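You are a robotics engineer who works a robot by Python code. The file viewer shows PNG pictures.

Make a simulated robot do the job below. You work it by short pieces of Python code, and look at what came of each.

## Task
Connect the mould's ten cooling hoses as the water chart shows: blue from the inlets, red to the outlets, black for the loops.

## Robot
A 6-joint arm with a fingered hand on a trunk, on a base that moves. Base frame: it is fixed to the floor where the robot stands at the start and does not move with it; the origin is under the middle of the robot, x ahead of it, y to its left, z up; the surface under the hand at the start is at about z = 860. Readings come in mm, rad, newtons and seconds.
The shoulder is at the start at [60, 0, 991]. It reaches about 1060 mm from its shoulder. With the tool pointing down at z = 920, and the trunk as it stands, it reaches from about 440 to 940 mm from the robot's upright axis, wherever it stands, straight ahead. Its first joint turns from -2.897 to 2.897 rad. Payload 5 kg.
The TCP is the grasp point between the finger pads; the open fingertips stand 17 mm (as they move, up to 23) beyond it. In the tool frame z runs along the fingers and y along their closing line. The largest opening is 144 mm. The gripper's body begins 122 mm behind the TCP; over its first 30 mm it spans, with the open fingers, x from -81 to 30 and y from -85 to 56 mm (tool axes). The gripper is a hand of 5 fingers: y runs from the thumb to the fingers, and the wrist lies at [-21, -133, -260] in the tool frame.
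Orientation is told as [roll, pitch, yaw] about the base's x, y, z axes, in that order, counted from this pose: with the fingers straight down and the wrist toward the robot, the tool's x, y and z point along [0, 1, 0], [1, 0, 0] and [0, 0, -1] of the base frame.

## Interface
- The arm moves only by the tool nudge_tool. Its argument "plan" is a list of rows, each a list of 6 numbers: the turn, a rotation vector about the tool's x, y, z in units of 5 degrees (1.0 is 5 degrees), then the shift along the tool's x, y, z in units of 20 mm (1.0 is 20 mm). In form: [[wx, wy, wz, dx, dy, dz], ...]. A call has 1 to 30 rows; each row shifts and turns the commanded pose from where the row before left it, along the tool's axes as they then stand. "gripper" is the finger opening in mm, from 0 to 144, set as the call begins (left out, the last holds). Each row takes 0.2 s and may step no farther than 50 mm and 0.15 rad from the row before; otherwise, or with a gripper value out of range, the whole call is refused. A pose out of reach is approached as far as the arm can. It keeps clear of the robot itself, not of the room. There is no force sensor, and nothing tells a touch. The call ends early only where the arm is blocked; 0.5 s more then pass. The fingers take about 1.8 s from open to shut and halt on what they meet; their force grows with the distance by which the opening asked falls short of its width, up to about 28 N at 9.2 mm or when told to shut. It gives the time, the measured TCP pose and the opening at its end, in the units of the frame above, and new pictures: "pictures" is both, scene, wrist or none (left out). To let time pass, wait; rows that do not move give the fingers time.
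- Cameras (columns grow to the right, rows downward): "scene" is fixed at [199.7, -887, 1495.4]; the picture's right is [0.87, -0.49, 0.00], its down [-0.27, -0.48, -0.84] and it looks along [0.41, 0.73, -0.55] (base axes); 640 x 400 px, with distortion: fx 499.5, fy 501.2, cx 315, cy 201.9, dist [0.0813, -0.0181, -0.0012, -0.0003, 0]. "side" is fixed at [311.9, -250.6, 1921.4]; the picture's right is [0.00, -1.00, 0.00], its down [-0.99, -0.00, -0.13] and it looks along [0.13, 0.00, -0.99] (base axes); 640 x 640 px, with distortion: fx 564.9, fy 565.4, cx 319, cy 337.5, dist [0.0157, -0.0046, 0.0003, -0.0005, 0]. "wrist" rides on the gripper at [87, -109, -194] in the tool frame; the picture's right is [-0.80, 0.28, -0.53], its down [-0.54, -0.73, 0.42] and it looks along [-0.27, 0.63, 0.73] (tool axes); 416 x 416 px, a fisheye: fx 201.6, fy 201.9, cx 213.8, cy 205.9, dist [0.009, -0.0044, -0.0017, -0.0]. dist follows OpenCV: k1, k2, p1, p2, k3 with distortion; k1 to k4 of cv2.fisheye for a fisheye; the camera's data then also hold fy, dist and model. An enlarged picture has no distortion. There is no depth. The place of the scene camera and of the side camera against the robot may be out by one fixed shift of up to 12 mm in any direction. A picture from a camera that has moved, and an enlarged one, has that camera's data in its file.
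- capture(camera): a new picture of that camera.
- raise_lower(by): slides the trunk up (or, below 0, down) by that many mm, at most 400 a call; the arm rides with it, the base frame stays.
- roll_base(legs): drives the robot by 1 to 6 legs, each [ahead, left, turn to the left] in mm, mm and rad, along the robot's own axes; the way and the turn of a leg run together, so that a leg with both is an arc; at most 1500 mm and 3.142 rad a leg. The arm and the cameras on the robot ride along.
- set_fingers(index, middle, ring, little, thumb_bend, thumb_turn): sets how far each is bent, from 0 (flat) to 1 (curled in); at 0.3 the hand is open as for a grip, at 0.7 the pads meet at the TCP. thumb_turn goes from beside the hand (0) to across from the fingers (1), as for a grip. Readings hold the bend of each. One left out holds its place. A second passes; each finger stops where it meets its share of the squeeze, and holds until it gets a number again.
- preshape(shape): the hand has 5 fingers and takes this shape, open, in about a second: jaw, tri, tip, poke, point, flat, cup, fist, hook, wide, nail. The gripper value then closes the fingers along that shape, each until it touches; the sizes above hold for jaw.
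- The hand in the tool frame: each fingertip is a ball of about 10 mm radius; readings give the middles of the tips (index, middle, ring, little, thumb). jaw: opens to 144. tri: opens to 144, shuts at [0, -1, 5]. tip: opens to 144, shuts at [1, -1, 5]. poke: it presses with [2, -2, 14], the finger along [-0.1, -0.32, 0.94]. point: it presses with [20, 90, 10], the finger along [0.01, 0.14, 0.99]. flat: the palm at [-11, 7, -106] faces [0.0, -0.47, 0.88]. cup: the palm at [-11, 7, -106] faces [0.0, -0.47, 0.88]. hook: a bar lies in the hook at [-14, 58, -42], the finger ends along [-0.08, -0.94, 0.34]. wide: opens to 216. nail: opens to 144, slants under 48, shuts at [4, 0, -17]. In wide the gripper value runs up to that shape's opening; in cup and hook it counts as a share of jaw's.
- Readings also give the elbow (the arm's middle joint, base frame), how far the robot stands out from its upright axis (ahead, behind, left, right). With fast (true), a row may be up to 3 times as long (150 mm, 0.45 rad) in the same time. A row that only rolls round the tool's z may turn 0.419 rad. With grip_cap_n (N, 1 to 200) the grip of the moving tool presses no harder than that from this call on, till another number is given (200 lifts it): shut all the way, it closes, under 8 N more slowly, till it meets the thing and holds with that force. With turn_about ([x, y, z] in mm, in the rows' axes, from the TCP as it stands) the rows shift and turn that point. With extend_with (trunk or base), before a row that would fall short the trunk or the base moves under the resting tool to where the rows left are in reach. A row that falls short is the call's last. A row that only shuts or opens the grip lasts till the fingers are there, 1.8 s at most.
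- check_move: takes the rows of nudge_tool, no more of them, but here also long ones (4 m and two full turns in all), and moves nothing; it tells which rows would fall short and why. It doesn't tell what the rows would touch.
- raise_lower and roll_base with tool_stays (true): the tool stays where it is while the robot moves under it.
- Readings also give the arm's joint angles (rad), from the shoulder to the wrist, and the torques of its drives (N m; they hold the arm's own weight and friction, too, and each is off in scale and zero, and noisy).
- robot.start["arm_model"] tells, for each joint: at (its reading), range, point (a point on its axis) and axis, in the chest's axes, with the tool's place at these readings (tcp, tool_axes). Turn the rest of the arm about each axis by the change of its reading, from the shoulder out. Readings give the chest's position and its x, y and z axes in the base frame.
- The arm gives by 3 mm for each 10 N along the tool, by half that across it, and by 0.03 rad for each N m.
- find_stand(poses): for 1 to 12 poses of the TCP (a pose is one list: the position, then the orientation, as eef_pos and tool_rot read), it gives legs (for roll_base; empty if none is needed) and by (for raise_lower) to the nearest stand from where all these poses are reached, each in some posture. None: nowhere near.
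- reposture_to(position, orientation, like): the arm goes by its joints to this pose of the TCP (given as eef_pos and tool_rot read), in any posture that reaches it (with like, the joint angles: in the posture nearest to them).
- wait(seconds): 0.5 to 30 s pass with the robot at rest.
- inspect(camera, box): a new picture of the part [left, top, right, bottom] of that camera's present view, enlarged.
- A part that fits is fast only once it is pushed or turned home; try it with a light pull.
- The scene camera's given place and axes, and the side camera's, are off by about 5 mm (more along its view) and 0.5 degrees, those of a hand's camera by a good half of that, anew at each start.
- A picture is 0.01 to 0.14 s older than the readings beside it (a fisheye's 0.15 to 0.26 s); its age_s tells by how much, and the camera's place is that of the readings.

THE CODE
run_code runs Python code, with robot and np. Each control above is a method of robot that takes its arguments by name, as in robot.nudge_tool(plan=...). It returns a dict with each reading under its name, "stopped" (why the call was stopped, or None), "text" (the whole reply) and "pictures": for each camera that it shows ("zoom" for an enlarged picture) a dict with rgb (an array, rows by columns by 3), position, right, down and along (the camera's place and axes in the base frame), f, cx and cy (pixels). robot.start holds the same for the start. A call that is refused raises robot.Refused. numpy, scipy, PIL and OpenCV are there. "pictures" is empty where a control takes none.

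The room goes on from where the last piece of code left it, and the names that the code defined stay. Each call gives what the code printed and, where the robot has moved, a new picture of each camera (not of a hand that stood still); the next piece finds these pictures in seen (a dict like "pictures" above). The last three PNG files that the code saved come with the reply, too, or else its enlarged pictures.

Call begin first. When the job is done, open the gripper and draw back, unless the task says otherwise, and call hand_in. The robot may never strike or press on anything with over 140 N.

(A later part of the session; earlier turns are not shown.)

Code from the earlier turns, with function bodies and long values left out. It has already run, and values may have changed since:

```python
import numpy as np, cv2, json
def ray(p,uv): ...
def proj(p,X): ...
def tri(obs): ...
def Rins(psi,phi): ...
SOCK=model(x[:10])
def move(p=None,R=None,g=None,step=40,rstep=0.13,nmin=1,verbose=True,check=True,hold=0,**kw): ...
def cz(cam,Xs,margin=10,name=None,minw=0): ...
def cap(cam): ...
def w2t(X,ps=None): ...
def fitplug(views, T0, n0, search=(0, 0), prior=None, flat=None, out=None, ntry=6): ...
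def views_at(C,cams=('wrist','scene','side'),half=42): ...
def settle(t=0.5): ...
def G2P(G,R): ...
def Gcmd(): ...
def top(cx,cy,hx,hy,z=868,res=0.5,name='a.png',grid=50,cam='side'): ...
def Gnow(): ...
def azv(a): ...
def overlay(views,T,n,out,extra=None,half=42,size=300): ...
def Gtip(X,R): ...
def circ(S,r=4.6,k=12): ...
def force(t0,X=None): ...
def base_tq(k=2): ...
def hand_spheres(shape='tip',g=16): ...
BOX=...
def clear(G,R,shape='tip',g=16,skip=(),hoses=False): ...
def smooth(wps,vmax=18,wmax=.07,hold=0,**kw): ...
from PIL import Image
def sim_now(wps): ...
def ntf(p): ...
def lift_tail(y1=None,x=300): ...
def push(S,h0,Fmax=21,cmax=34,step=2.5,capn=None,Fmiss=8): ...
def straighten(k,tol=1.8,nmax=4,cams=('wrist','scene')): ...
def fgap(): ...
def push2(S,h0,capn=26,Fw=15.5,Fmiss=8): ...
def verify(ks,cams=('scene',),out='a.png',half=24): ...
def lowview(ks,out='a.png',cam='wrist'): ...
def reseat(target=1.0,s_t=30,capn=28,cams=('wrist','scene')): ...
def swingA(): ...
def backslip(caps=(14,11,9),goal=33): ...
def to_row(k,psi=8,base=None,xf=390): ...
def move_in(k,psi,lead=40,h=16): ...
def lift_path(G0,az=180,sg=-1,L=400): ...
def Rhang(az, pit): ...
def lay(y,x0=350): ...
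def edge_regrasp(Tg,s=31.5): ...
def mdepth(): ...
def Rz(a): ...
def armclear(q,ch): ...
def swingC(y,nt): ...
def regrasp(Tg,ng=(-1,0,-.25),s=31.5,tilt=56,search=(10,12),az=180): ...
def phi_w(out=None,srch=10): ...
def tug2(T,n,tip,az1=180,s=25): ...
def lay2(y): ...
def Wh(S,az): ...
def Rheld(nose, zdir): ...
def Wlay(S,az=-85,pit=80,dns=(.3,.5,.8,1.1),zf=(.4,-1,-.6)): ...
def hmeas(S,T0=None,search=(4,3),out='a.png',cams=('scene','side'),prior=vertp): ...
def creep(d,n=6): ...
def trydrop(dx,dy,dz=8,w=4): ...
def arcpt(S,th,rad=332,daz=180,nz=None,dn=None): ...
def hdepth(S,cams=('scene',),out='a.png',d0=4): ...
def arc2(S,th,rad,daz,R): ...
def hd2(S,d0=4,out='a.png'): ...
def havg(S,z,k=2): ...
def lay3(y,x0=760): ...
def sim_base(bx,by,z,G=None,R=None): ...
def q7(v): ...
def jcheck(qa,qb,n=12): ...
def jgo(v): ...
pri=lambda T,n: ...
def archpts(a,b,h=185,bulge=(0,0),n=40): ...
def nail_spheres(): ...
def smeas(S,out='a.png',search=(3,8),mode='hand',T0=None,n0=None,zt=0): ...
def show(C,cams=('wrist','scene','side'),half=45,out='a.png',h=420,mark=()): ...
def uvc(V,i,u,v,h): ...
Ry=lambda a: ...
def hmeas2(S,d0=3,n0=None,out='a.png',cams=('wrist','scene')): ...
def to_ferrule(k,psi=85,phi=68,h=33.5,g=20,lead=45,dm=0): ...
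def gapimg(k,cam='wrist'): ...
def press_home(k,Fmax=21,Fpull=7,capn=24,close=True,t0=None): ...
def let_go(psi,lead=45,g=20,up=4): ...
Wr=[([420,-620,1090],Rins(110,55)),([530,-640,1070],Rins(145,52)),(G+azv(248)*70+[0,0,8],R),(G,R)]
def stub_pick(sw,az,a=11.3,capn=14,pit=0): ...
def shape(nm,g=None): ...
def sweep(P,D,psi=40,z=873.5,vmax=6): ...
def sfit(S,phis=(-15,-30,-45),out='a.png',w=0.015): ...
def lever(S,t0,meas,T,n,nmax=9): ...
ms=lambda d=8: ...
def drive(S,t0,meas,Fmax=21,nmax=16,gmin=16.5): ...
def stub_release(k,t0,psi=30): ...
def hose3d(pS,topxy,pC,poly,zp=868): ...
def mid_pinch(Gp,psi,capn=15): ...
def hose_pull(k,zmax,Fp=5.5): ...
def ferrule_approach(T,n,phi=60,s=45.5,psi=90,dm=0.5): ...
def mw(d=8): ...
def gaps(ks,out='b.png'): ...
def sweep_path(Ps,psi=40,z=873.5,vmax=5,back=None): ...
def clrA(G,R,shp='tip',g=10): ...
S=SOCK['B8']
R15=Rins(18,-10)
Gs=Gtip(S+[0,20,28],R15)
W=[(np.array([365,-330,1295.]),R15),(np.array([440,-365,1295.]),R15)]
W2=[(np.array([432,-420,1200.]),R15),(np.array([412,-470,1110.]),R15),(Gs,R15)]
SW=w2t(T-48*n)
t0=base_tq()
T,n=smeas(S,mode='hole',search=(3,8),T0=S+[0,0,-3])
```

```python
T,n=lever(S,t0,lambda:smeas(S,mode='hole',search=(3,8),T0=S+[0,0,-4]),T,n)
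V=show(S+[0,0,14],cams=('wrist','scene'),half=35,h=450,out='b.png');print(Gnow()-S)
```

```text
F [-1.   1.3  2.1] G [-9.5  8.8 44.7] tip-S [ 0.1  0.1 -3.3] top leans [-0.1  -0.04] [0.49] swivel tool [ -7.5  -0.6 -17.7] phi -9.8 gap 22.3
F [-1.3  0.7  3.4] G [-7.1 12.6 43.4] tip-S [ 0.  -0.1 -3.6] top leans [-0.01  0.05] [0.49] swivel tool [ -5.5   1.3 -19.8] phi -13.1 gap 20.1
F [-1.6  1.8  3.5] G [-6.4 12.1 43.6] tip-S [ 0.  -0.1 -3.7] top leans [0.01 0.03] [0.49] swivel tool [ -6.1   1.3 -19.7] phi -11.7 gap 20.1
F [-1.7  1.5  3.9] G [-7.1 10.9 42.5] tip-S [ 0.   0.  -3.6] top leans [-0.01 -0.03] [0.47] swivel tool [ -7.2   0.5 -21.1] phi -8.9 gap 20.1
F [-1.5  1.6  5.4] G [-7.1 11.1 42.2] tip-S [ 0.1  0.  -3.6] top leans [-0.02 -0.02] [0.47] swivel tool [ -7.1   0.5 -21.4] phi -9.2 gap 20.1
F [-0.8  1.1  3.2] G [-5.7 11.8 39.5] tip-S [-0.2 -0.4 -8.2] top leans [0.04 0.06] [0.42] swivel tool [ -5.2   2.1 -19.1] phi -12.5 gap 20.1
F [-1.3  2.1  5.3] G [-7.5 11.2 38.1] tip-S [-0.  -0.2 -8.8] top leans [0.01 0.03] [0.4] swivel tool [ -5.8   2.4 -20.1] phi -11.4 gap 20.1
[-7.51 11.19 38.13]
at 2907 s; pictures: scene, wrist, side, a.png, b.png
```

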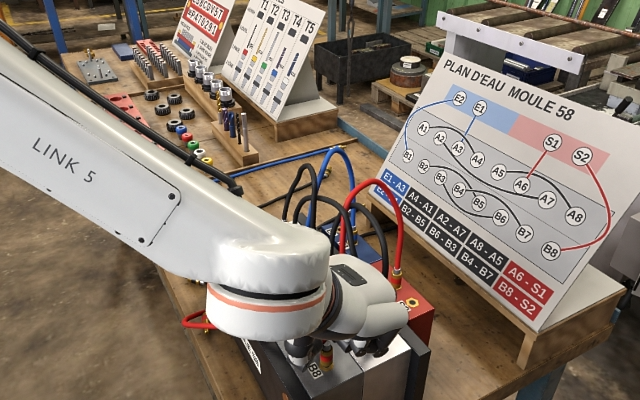

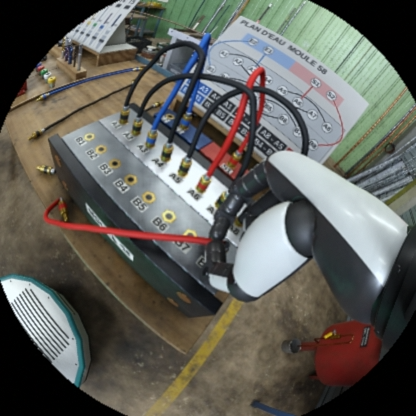

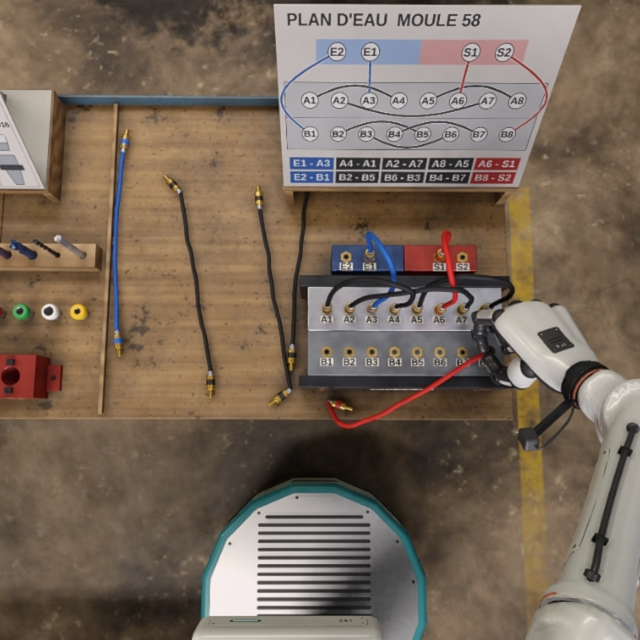

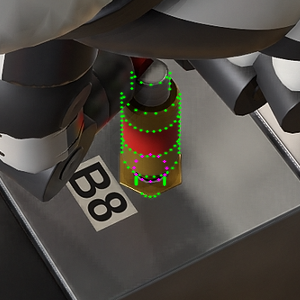

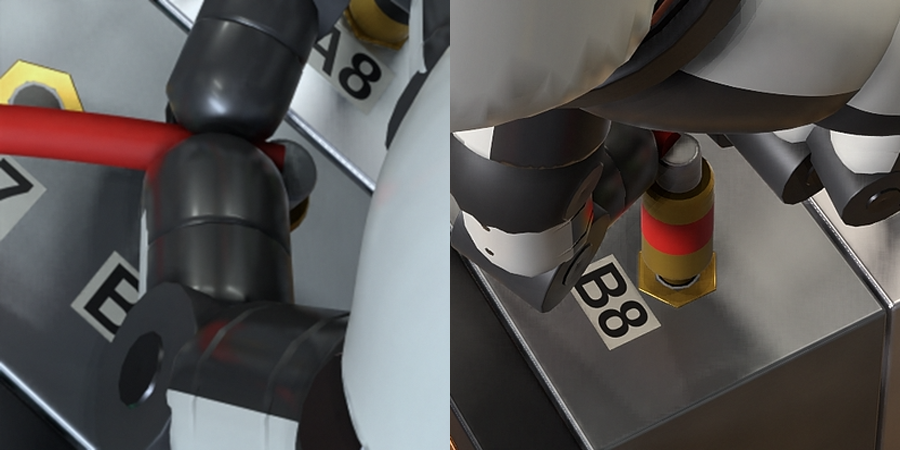

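```python
T,n=drive(S,t0,ms)
V=show(S+[0,0,14],cams=('wrist','scene'),half=35,h=450,out='b.png');print(Gnow()-S)
```

```text
F [-1.5  1.4  6.6] G [-8.1  9.2 37. ] tip-S [ 0.1 -0.  -9.1] top leans [-0.01  0.01] [0.4] swivel tool [ -4.8   2.3 -20.9] phi -10.7 gap 20.4
F [-1.   1.7  7.6] G [-6.7  9.1 36.8] tip-S [ 0.1  0.  -9.3] top leans [-0.01  0.  ] [0.4] swivel tool [ -4.5   1.1 -20.8] phi -10.3 gap 20.4
F [-1.2  1.9  9.2] G [-7.1  8.5 35. ] tip-S [ 0.1  0.1 -9.3] top leans [-0.02 -0.02] [0.38] swivel tool [ -4.4   1.4 -22.7] phi -9.3 gap 20.4
F [-1.4  2.7 11.6] G [-7.3  9.4 34.7] tip-S [ 0.3  0.4 -9.7] top leans [-0.04 -0.04] [0.34] swivel tool [ -7.1  -0.3 -23.3] phi -8.1 gap 21.8
F [-1.3  4.3 12.9] G [-7.  11.  33.5] tip-S [ 0.2  0.3 -9.8] top leans [-0.02 -0.04] [0.33] swivel tool [ -8.3  -0.4 -24.6] phi -8.0 gap 21.8
F [-1.1  2.7 11.3] G [-5.1 11.2 31.2] tip-S [  0.4   0.8 -10. ] top leans [-0.05 -0.1 ] [0.27] swivel tool [ -9.5  -3.2 -26.5] phi -5.5 gap 23.3
F [-1.7  3.8 12.5] G [-5.9 10.5 29. ] tip-S [ 0.4  0.8 -9.9] top leans [-0.05 -0.1 ] [0.27] swivel tool [ -8.6  -2.6 -29. ] phi -5.4 gap 22.9
F [-1.3  5.9 15.9] G [-5.7 10.5 28.3] tip-S [  0.4   0.8 -10. ] top leans [-0.05 -0.1 ] [0.26] swivel tool [ -8.5  -2.6 -29.4] phi -5.2 gap 23.5
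F [ 1.   6.8 18.1] G [-6.  10.6 29.2] tip-S [  0.4   0.8 -10. ] top leans [-0.06 -0.1 ] [0.28] swivel tool [ -9.   -2.7 -29.4] phi -5.4 gap 24.4
F [-2.9  9.  19. ] G [-5.6 10.5 29.1] tip-S [  0.4   0.9 -10. ] top leans [-0.06 -0.11] [0.26] swivel tool [ -9.1  -3.1 -29.5] phi -4.9 gap 24.4
F [-3.2  4.1 18.8] G [-5.8  9.3 29.2] tip-S [ 0.4  0.8 -9.8] top leans [-0.06 -0.1 ] [0.27] swivel tool [ -7.5  -3.1 -29. ] phi -5.3 gap 23.2
F [ 1.1  7.4 20. ] G [-5.8  8.9 29.4] tip-S [  0.4   0.9 -10.1] top leans [-0.06 -0.1 ] [0.27] swivel tool [ -7.6  -2.6 -28.9] phi -5.2 gap 24.0
F [-2.6  9.5 20.3] G [-5.5  8.8 29.4] tip-S [ 0.4  0.8 -9.9] top leans [-0.06 -0.1 ] [0.27] swivel tool [ -7.5  -2.9 -29.1] phi -5.0 gap 24.0
F [-2.3  5.8 20.6] G [-5.5  8.9 29.4] tip-S [  0.5   0.8 -10. ] top leans [-0.06 -0.1 ] [0.27] swivel tool [ -7.5  -2.8 -29. ] phi -5.2 gap 24.0
F [ 0.7  6.8 19.9] G [-5.7  8.9 29.3] tip-S [  0.4   0.8 -10.1] top leans [-0.06 -0.1 ] [0.27] swivel tool [ -7.6  -2.7 -29.1] phi -5.2 gap 24.0
F [-3.   8.8 21. ] G [-5.5  8.8 29.3] tip-S [ 0.4  0.8 -9.9] top leans [-0.06 -0.1 ] [0.27] swivel tool [ -7.5  -2.9 -29.2] phi -5.1 gap 24.0
[-5.47  8.84 29.26]
at 2928 s; pictures: scene, wrist, side, a.png, b.png
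```

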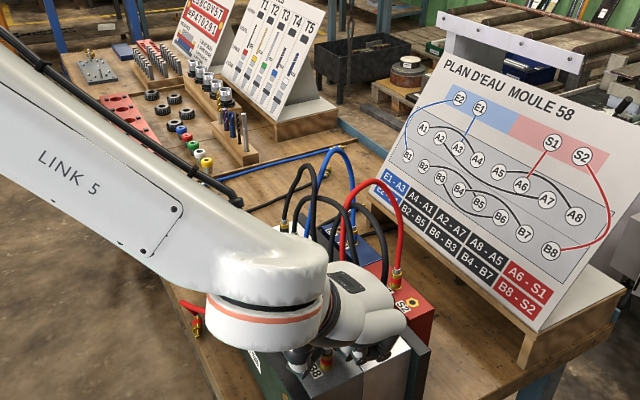

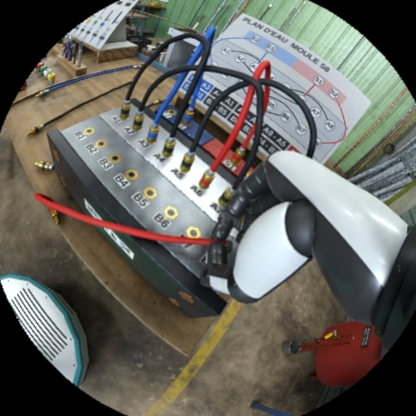

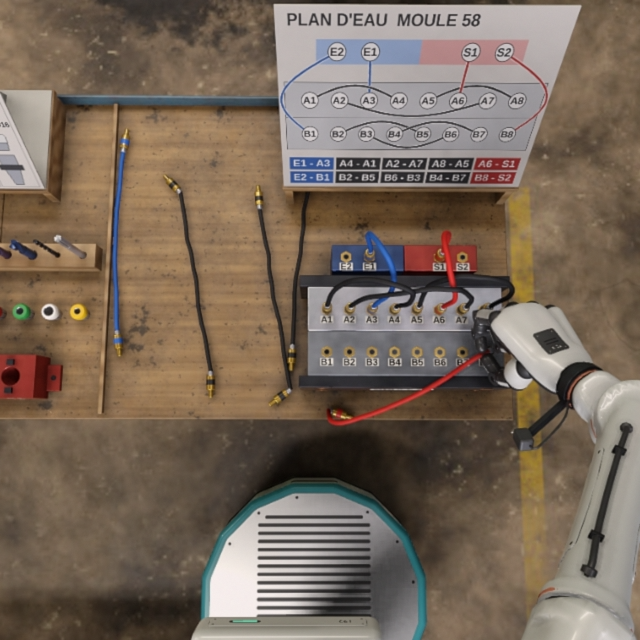

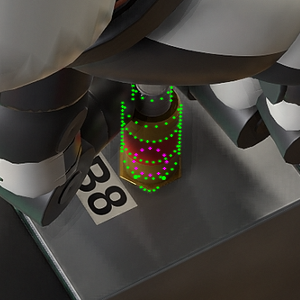

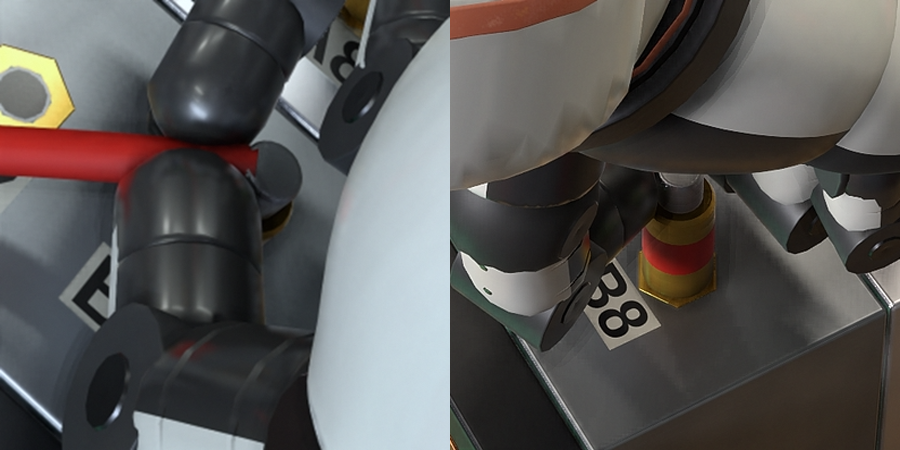

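```python
V=views_at(S+[0,0,14],('scene',),half=30)
for d in (9,10,11,12,13,14,15):
    T_,n_,sc=fitplug(V,S+[0,0,-d],np.array([0,0,-1.]),search=(.3,.3),ntry=1,prior=lambda T,n:3*(T[2]-S[2]+d)**2+500*(n[0]**2+n[1]**2)+.1*np.sum((T-S)[:2]**2));print(d,np.round(T_-S,1),np.round(n_,2),sc)
overlay(V,S+[0,0,-14],np.array([0,0,-1.]),'a.png',circ(S))
```

```text
9 [ 0.1 -0.1 -9. ] [-0.  0. -1.] [0.2]
10 [  0.1   0.2 -10. ] [-0. -0. -1.] [0.19]
11 [  0.1   0.  -11. ] [-0.  0. -1.] [0.17]
12 [  0.1  -0.  -12. ] [-0.  0. -1.] [0.17]
13 [ -0.2  -0.3 -13. ] [ 0.  0. -1.] [0.2]
14 [ -0.   -0.3 -14. ] [ 0.  0. -1.] [0.27]
15 [  0.2   0.1 -15. ] [-0. -0. -1.] [0.28]
at 2928 s; pictures: a.png
```

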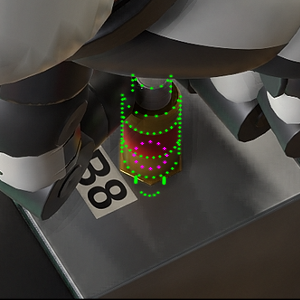

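```python
stub_release('B8',t0,psi=18)
W=[(np.array([330,-520,1130.]),Rins(40,10)),(np.array([250,-560,1130.]),Rins(60,20))];print(sim_now(W))
smooth(W[:1],vmax=20);settle()
pS=top(370,-400,120,200,z=930,res=.5)
```

```text
sim margin 0.70 s6 1.02 [ 0.66  0.33  1.68 -2.16 -1.02  2.04]
sim margin 0.56 s6 1.08 [ 0.97  0.16  1.88 -1.94 -1.47  1.12]
True
at 2938 s; pictures: scene, wrist, side, a.png
```

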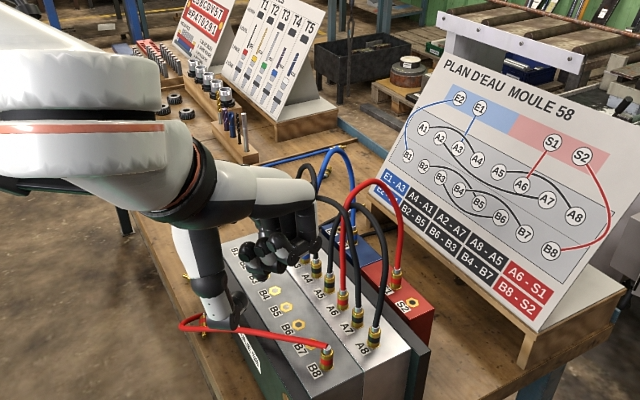

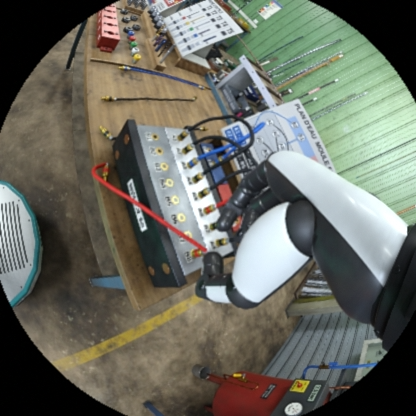

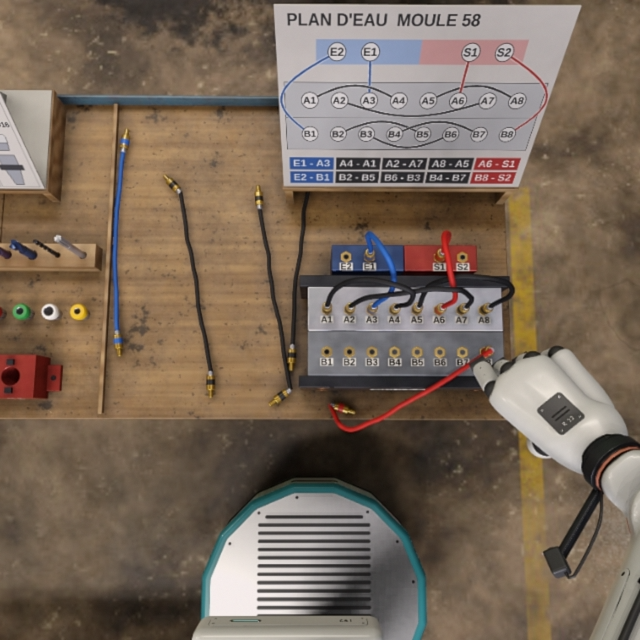

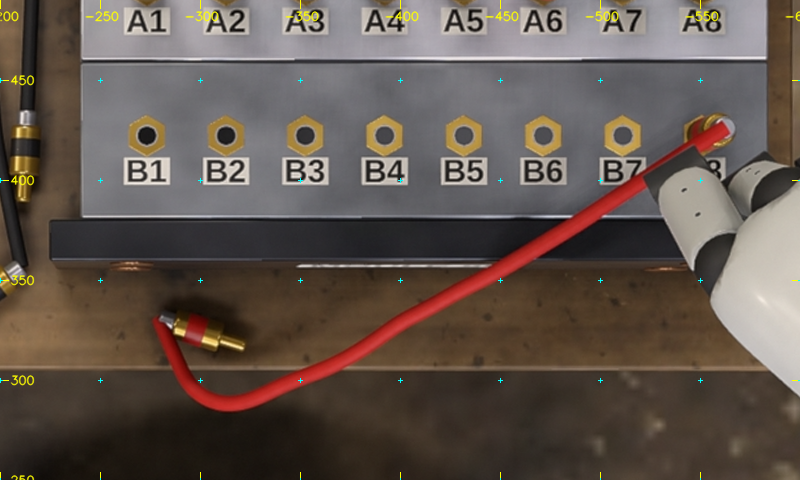

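```python
W=[(np.array([330,-480,1230.]),Rins(40,0))];assert sim_now(W);smooth(W,vmax=25);shape('tip',26)
pC=cz('scene',[[280,-260,860],[430,-560,1020],[280,-330,980],[340,-330,860]],10,name='b.png')
pS=top(370,-400,120,200,z=930,res=.5)
```

```text
sim margin 0.57 s6 1.38 [ 0.72  0.17  1.6  -2.02 -1.57  2.04]
at 2944 s; pictures: scene, wrist, side, b.png, a.png
```

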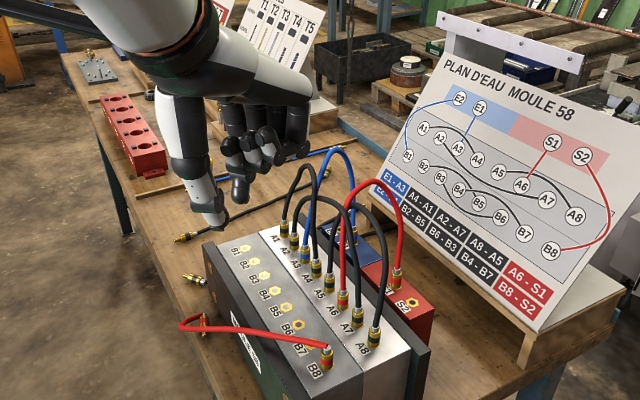

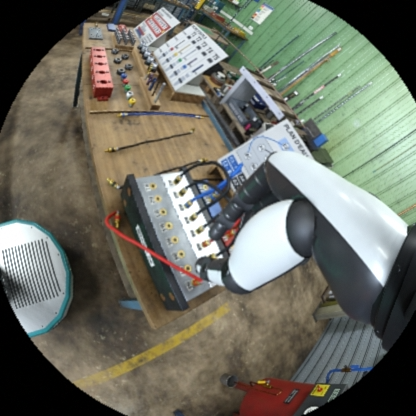

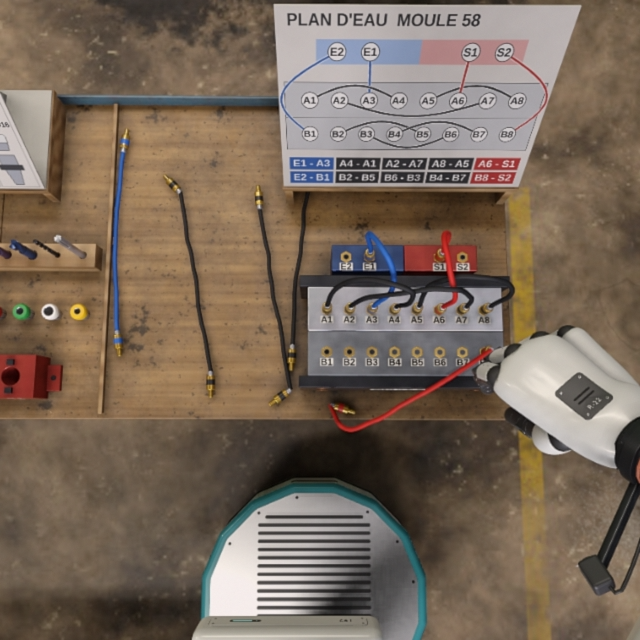

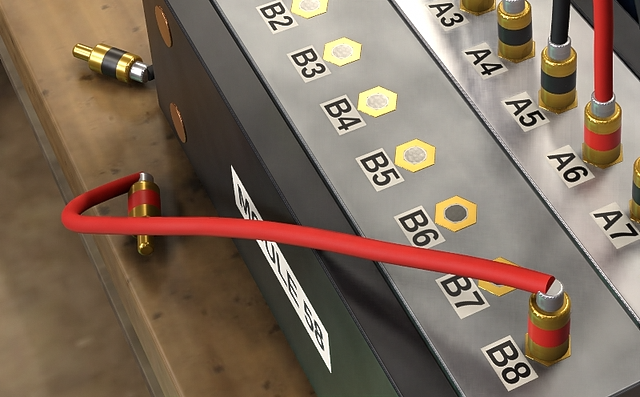

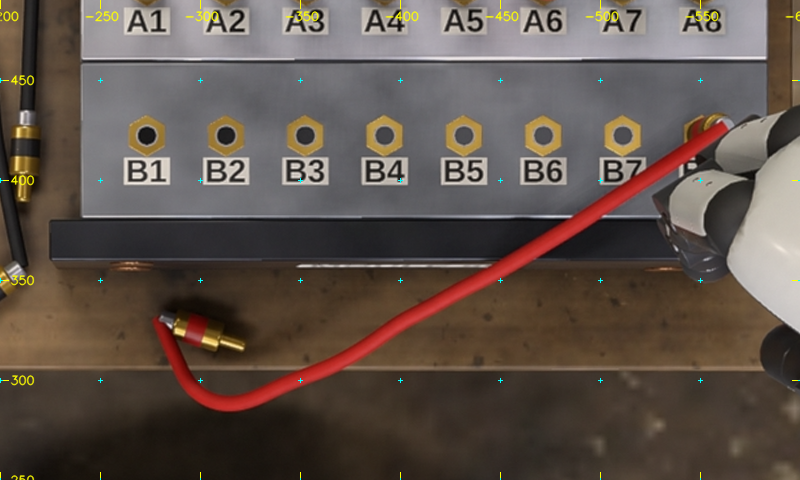

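```python
X=hose3d(pS,[(426,-561),(388.5,-500),(355,-450),(342,-425),(329,-400),(311,-375),(300.5,-350),(288,-315)],pC,[(552,285),(450,262),(350,243),(270,230),(200,226),(130,225),(85,225),(68,215)],zp=930)
print(np.cumsum(np.r_[0,np.linalg.norm(np.diff(X,axis=0),axis=1)]))
```

```text
[ 418.  -537.5 1004.5] 0.5
[ 384.5 -485.4  987.5] 0.4
[ 353.5 -441.3  973. ] 0.5
[ 341.3 -419.4  961.5] 0.2
[ 328.8 -397.3  948. ] 0.5
[ 311.1 -374.2  936. ] 0.2
[ 300.3 -351.1  919.5] 0.3
[ 287. -317.  900.] 0.1
[  0.    64.19 120.05 147.59 176.37 207.84 238.25 279.71]
at 2944 s; pictures: none, as the robot has not moved
```

```python
Gp=np.array([311.5,-374.5,936.]);print(clear(Gp+[0,0,3],Rins(32,0),'tip',26))
ok=mid_pinch(Gp,32)
V=show(Gnow(),cams=('wrist','scene'),half=45,h=450,out='b.png')
```

```text
{'mould': 3, 'table': 66, 'A4': 103}
sim margin 0.34 s6 0.75 [ 0.55  0.26  2.23 -1.84 -0.75  1.31]
{'mould': 0, 'table': 64, 'A4': 102}
gap 23.689871253343693
at 2954 s; pictures: scene, wrist, side, b.png
```

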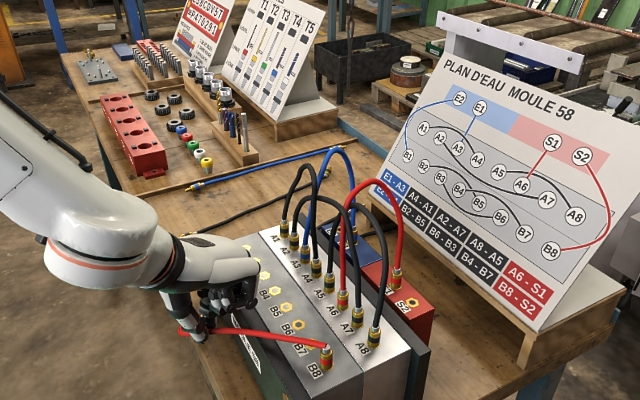

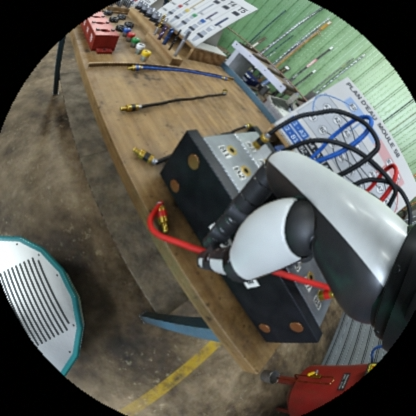

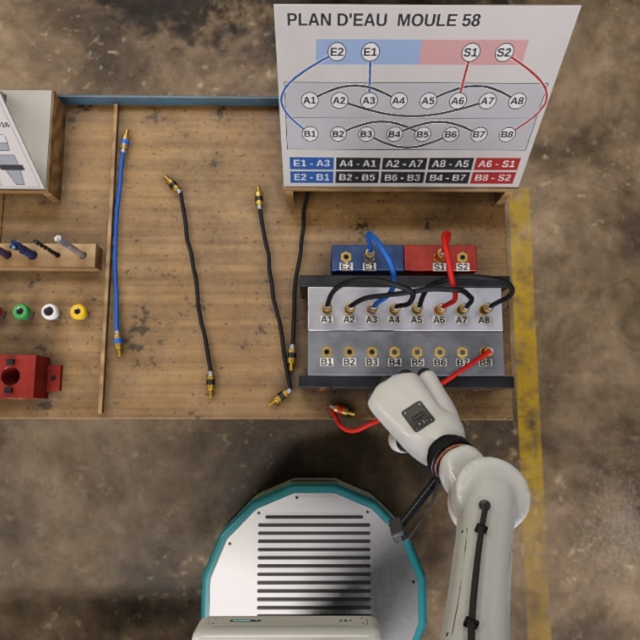

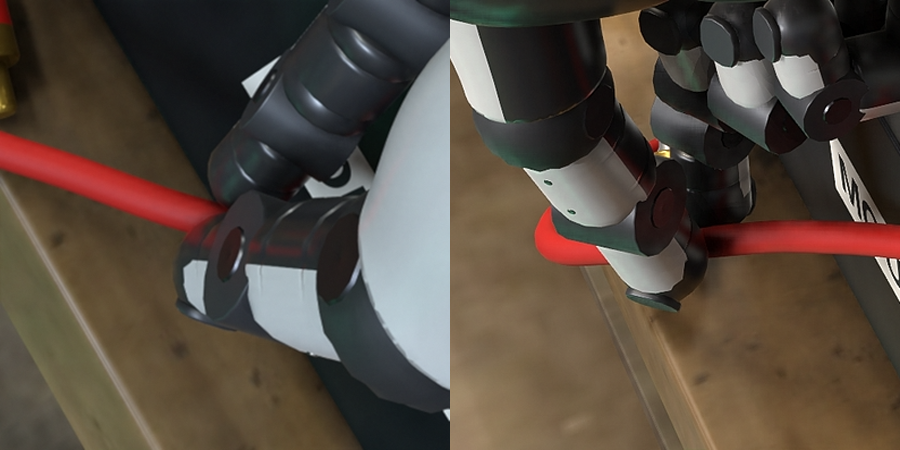

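```python
sw=S+[0,0,34];d0=Gcmd()-sw;az0=np.degrees(np.arctan2(d0[1],d0[0]));print(np.linalg.norm(d0),az0)
def arcp(el,r,az): return sw+r*(np.cos(np.radians(el))*azv(az)+[0,0,np.sin(np.radians(el))])
W=[(arcp(-8,200,124),Rins(33,0)),(arcp(12,197,128),Rins(37,0)),(arcp(35,194,136),Rins(45,0)),(arcp(58,190,150),Rins(58,0)),(arcp(75,186,165),Rins(72,0)),(arcp(84,182,175),Rins(80,0))]
for w in W: print(np.round(w[0]),clear(*w,'tip',10),clrA(*w))
assert sim_now(W);smooth(W,vmax=10,wmax=.05);settle();print(fgap())
V=hose_pull('B8',S[2]+232)
for w in Wr: print(np.round(w[0]),np.round(w[1][:,1],2),np.round(w[1][:,2],2))
```

```text
206.85958866534295 122.97200213383388
[ 307. -374.  978.] {'mould': 28, 'table': 105, 'A4': 116} {'A5': (102, 124), 'A4': (103, 115), 'A3': (107, 115)}
[ 299. -387. 1046.] {'mould': 75, 'A4': 150, 'A5': 152} {'A4': (114, 173), 'A5': (114, 192), 'B8': (116, 153)}
[ 304. -428. 1117.] {'mould': 139, 'B8': 178, 'A5': 191} {'B8': (102, 214), 'A5': (125, 201), 'A6': (127, 201)}
[ 331. -488. 1166.] {'B8': 172, 'mould': 184, 'A6': 203} {'B8': (97, 186), 'A7': (130, 250), 'A6': (130, 250)}
[ 371. -526. 1185.] {'B8': 168, 'A7': 194, 'A8': 196} {'B8': (64, 205), 'A7': (115, 205), 'A8': (118, 205)}
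[ 399. -537. 1186.] {'B8': 165, 'A8': 184, 'A7': 184} {'B8': (52, 206), 'A7': (95, 206), 'A8': (95, 206)}
sim margin 0.35 s6 0.82 [ 0.67  0.76  0.78 -1.64 -2.4   2.1 ]
23.689871253343693
pull 0/1189 0/1192 -0/1198 -0/1199 -0/1203 -0/1207 gap 22.79714894455006
[ 420 -620 1090] [-0.34  0.94  0.  ] [ 0.77  0.28 -0.57]
[ 530 -640 1070] [-0.82  0.57  0.  ] [ 0.45  0.65 -0.62]
[ 555. -531. 1013.] [-0.93  0.37  0.  ] [ 0.3   0.73 -0.62]
[ 581. -466. 1005.] [-0.93  0.37  0.  ] [ 0.3   0.73 -0.62]
at 2973 s; pictures: scene, wrist, side, b.png
```

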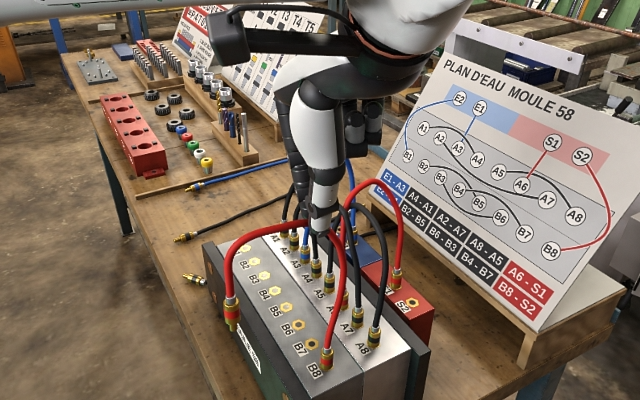

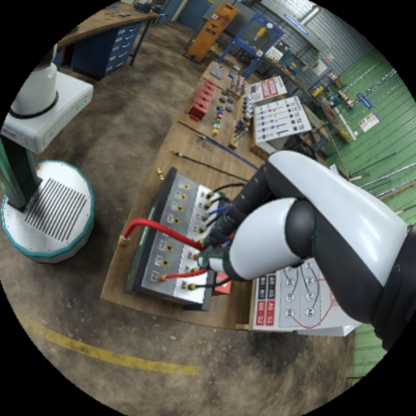

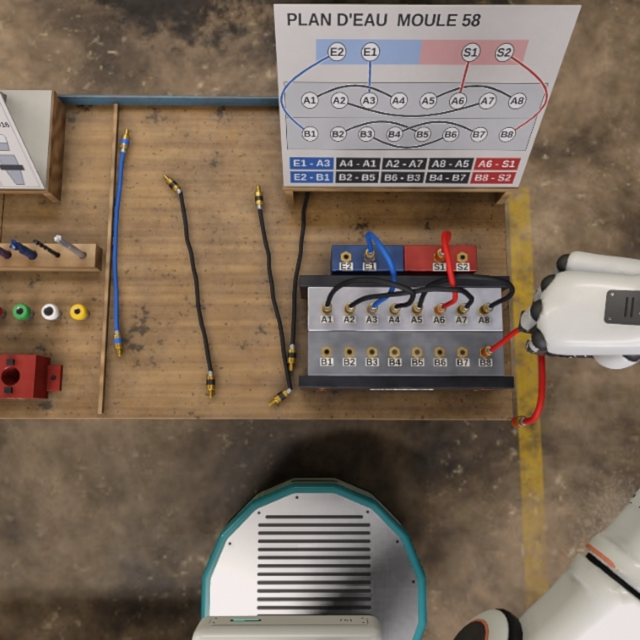

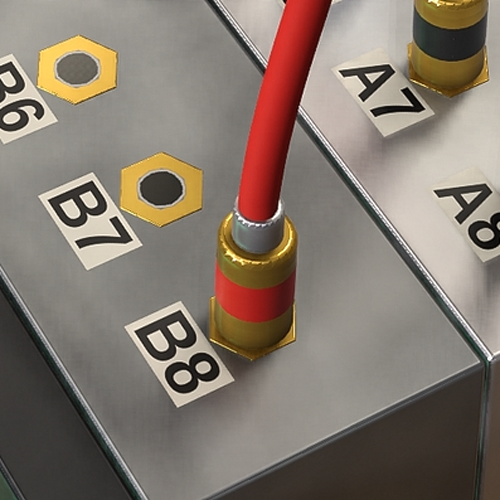

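```python
V=hose_pull('B8',S[2]+252)
```

```text
pull 1/1211 1/1215 -0/1218 -2/1220 1/1225 gap 16.640312497065672
at 2982 s; pictures: scene, wrist, side, b.png
```

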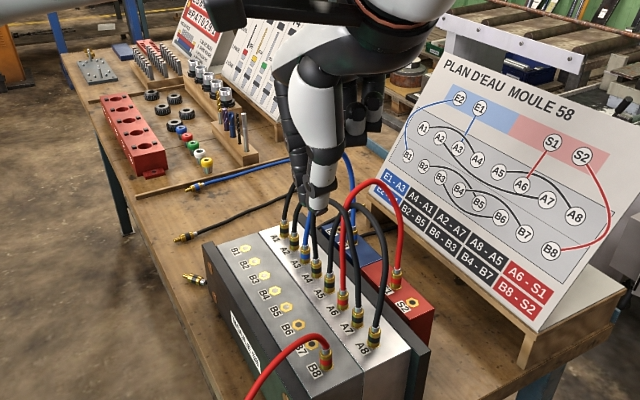

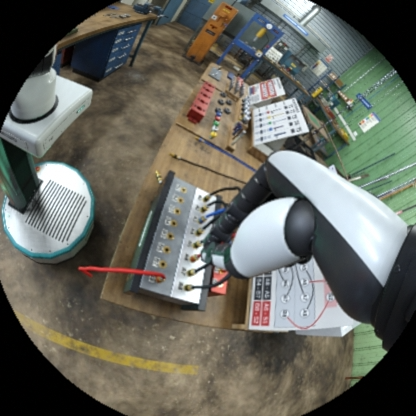

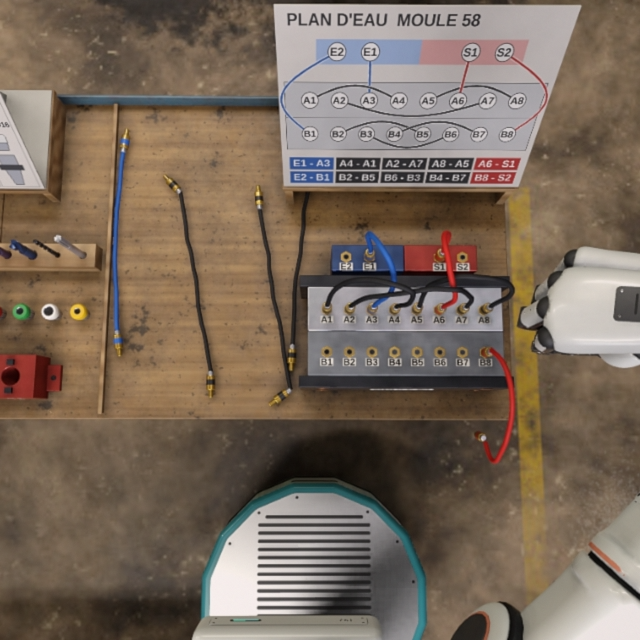

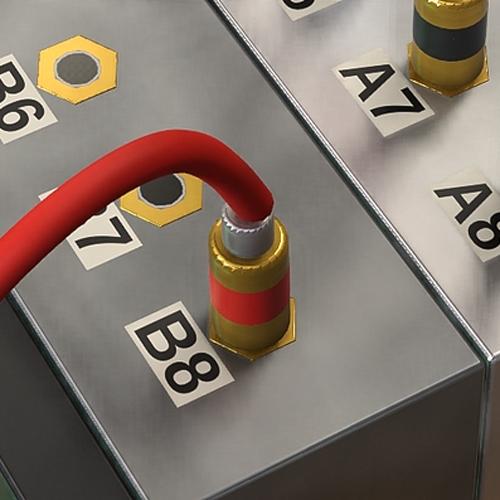

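```python
move(g=27,verbose=False,hold=2,grip_cap_n=200)
W=[(np.array([300,-500,1170.]),Rins(75,20)),(np.array([200,-480,1080.]),Rins(70,35))];assert sim_now(W);smooth(W,vmax=25,wmax=.07);settle(1)
ps=cap('side');pw=cap('wrist')
V=show([300,-540,950],cams=('wrist','side'),half=150,h=600,out='b.png')
```

```text
sim margin 0.23 s6 1.43 [ 1.08 -0.11  2.33 -1.79 -1.43  0.56]
at 2992 s; pictures: scene, wrist, side, b.png
```

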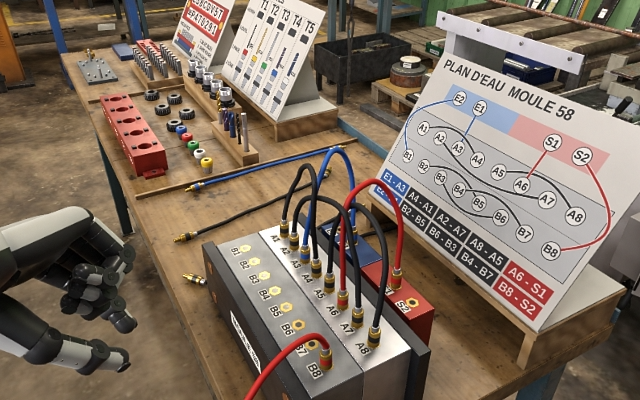

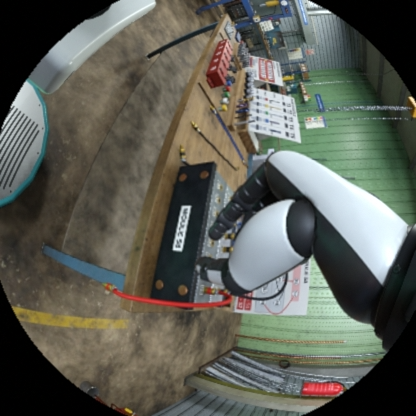

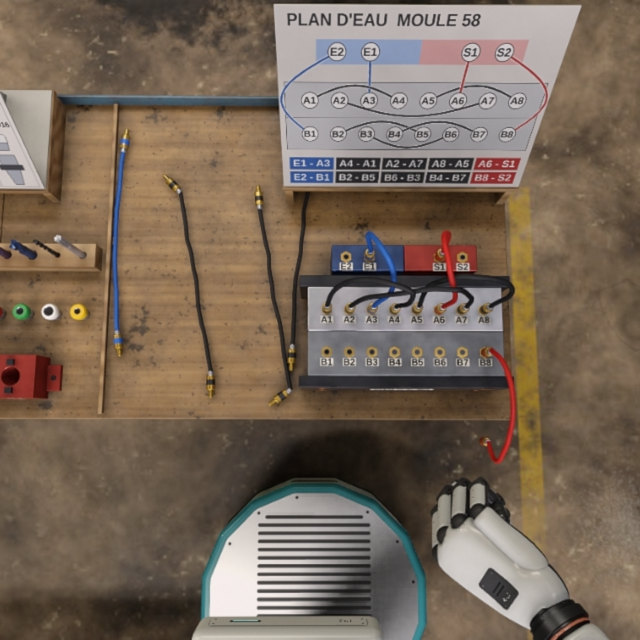

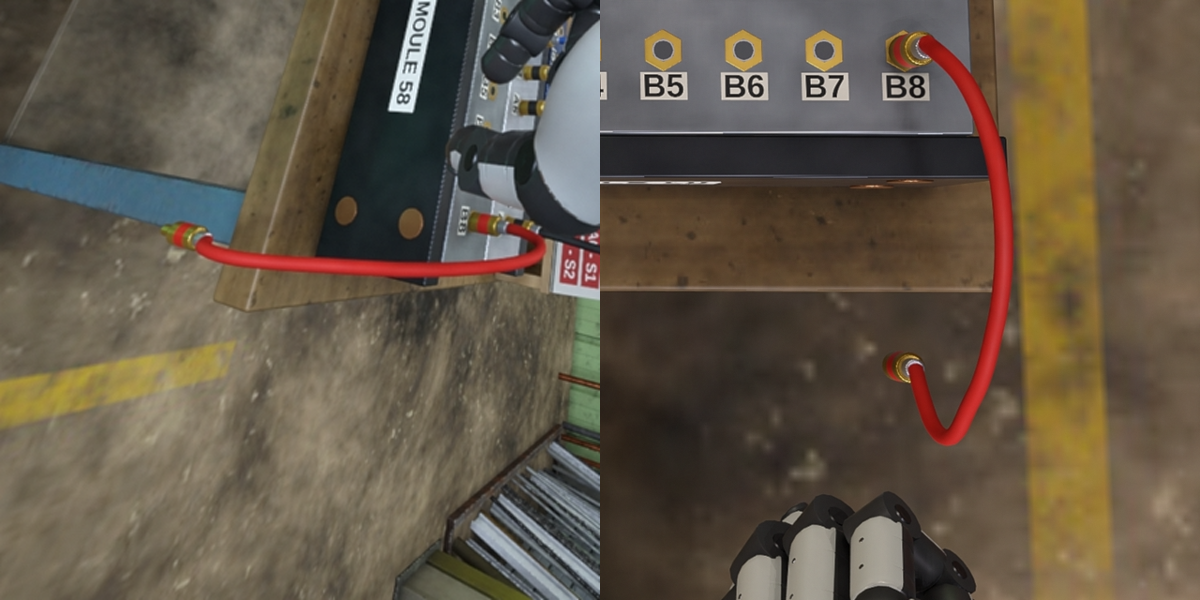

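```python
settle(2)
V=show([300,-560,920],cams=('wrist','side'),half=160,h=600,out='b.png')
print([p['rgb'].shape for p in V])
def dispray(p,uv,h=600):
    H,W_=p['rgb'].shape[:2];m=min(H,W_);return np.array([(uv[0]+.5)*m/h-.5+(W_-m)//2,(uv[1]+.5)*m/h-.5+(H-m)//2])
```

```text
[(416, 416, 3), (640, 640, 3)]
at 2994 s; pictures: scene, wrist, side, b.png
```

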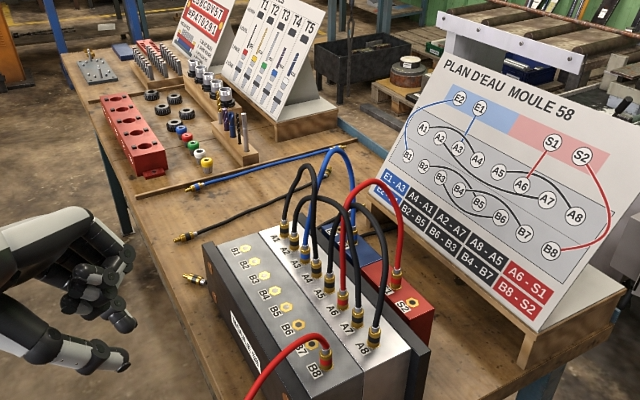

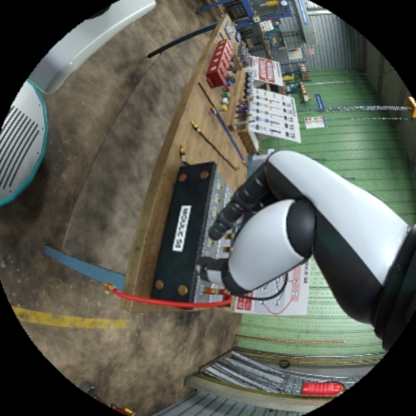

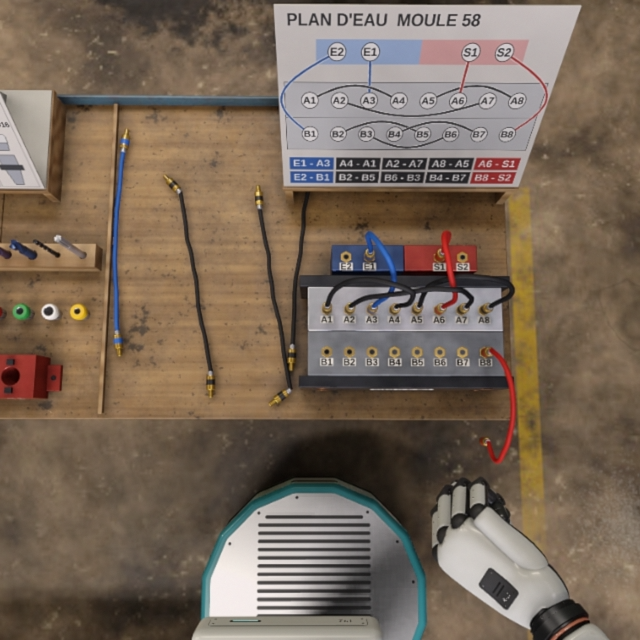

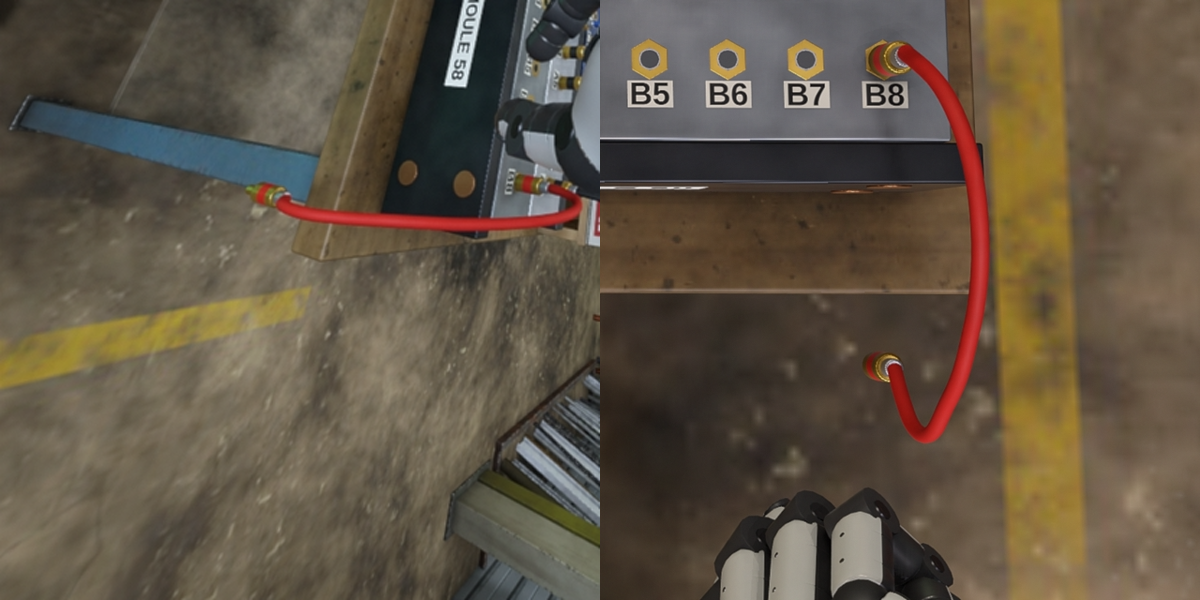

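```python
pw_,ps_=V
print(pw_['position'])
Xs,e=tri([(pw_,dispray(pw_,(279,198))),(ps_,dispray(ps_,(294,367)))]);print(Xs,e)
polyw=np.array([dispray(pw_,u) for u in [(279,198),(295,212),(330,217),(400,221),(470,224),(540,221),(570,215),(578,203),(565,192),(548,187)]])
t=np.linspace(0,len(polyw)-1,600);PL=np.c_[np.interp(t,range(len(polyw)),polyw[:,0]),np.interp(t,range(len(polyw)),polyw[:,1])]
for uv in [(300,390),(312,422),(328,436),(345,415),(365,365),(378,300),(380,230),(372,160),(355,105),(330,72)]:
    v=ray(ps_,dispray(ps_,uv));o=ps_['position'];zs=np.arange(780,1100,.5);X=o+v[None]*((zs-o[2])/v[2])[:,None];U=np.array([proj(pw_,x_) for x_ in X])
    d=np.linalg.norm(U[:,None]-PL[None],axis=2).min(1);i=d.argmin();print(uv,np.round(X[i]),round(d[i],1))
```

```text
[  -8.8  -523.14 1190.4 ]
[ 263.51 -576.69  842.25] [1.2, 1.2]
(300, 390) [ 253. -575.  861.] 0.0
(312, 422) [ 238. -573.  884.] 0.1
(328, 436) [ 233. -575.  905.] 0.1
(345, 415) [ 246. -573.  939.] 0.1
(365, 365) [ 272. -568.  986.] 0.1
(378, 300) [ 303. -562. 1022.] 0.1
(380, 230) [ 334. -559. 1037.] 0.1
(372, 160) [ 367. -564. 1017.] 0.0
(355, 105) [ 390. -548. 1044.] 0.1
(330, 72) [ 420. -590.  883.] 0.1
at 2994 s; pictures: none, as the robot has not moved
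```

```python
S2=SOCK['S2'];print(S2)
HX=np.array([[263.5,-576.7,842],[253,-575,861],[238,-573,884],[233,-575,905],[246,-573,939],[272,-568,986],[303,-562,1022]])
t=np.linspace(0,len(HX)-1,60);HP=np.c_[[np.interp(t,range(len(HX)),HX[:,k]) for k in range(3)]].T
def clrH(G,R,HP,g=22):
    H=hand_spheres('tip',g);P=H[:,:3]@R.T+G2P(G,R);return round(float((np.linalg.norm(P[:,None]-HP[None],axis=2).min(1)-H[:,3]-4).min()),1)
for ps in (90,110,130):
    print(ps,[(ph,clrH(HX[0]-[0,0,2.5],Rins(ps,ph),HP[6:]),list(clear(HX[0]-[0,0,2.5],Rins(ps,ph),'tip',22).items())[0]) for ph in (60,68,75,82)])
for ps in (140,160,175):
    for ph in (52,62,70,78):
        R=Rins(ps,ph);G=S2+[0,0,30];print(ps,ph,clear(G,R,'tip',10),clrA(G,R))
print(BOX)
```

```text
[ 581.42 -505.63  971.58]
90 [(60, -10.6, ('table', 27)), (68, -2.3, ('table', 27)), (75, 5.4, ('table', 27)), (82, 11.0, ('table', 28))]
110 [(60, -11.1, ('table', 20)), (68, -2.5, ('table', 20)), (75, 5.3, ('table', 20)), (82, 9.2, ('table', 20))]
130 [(60, -8.0, ('table', 14)), (68, 0.7, ('table', 14)), (75, 7.6, ('table', 14)), (82, 7.6, ('table', 14))]
140 52 {'S1': 12, 'manifold': 18, 'A7': 20} {'A8': (-11, 75), 'A7': (5, 99), 'S1': (16, 28)}
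140 62 {'A8': 6, 'S1': 12, 'A7': 14} {'A8': (-13, 61), 'A7': (8, 83), 'S1': (16, 30)}
140 70 {'A8': -5, 'A7': 11, 'S1': 13} {'A8': (-14, 105), 'A7': (10, 71), 'S1': (15, 31)}
140 78 {'A8': -14, 'A7': 9, 'S1': 13} {'A8': (-13, 35), 'A7': (11, 34), 'S1': (15, 33)}
160 52 {'S1': 17, 'manifold': 18, 'A8': 22} {'A8': (4, 105), 'S1': (21, 28), 'A7': (28, 83)}
160 62 {'A8': 15, 'S1': 17, 'manifold': 19} {'A8': (8, 87), 'S1': (21, 30), 'A7': (31, 76)}
160 70 {'A8': 11, 'S1': 18, 'manifold': 20} {'A8': (9, 74), 'S1': (21, 31), 'A7': (32, 66)}
160 78 {'A8': 9, 'S1': 18, 'manifold': 20} {'A8': (10, 35), 'S1': (21, 33), 'A7': (33, 34)}
175 52 {'manifold': 18, 'S1': 22, 'mould': 24} {'A8': (24, 94), 'S1': (26, 28), 'A7': (39, 77)}
175 62 {'manifold': 19, 'S1': 22, 'mould': 24} {'S1': (26, 30), 'A8': (27, 80), 'A7': (43, 72)}
175 70 {'manifold': 20, 'S1': 23, 'mould': 24} {'S1': (26, 31), 'A8': (28, 41), 'A7': (46, 66)}
175 78 {'manifold': 20, 'mould': 21, 'S1': 23} {'S1': (26, 33), 'A8': (28, 34), 'A7': (49, 61)}
{'table': ([304, -627, 815], [918, 900, 860]), 'mould': ([358, -584, 860], [549, -227, 971]), 'manifold': ([557, -529, 860], [602, -281, 971]), 'stand': ([717, -600, 860], [900, -197, 947]), 'rack': ([300, 165, 860], [918, 900, 990])}
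at 2994 s; pictures: none, as the robot has not moved
```

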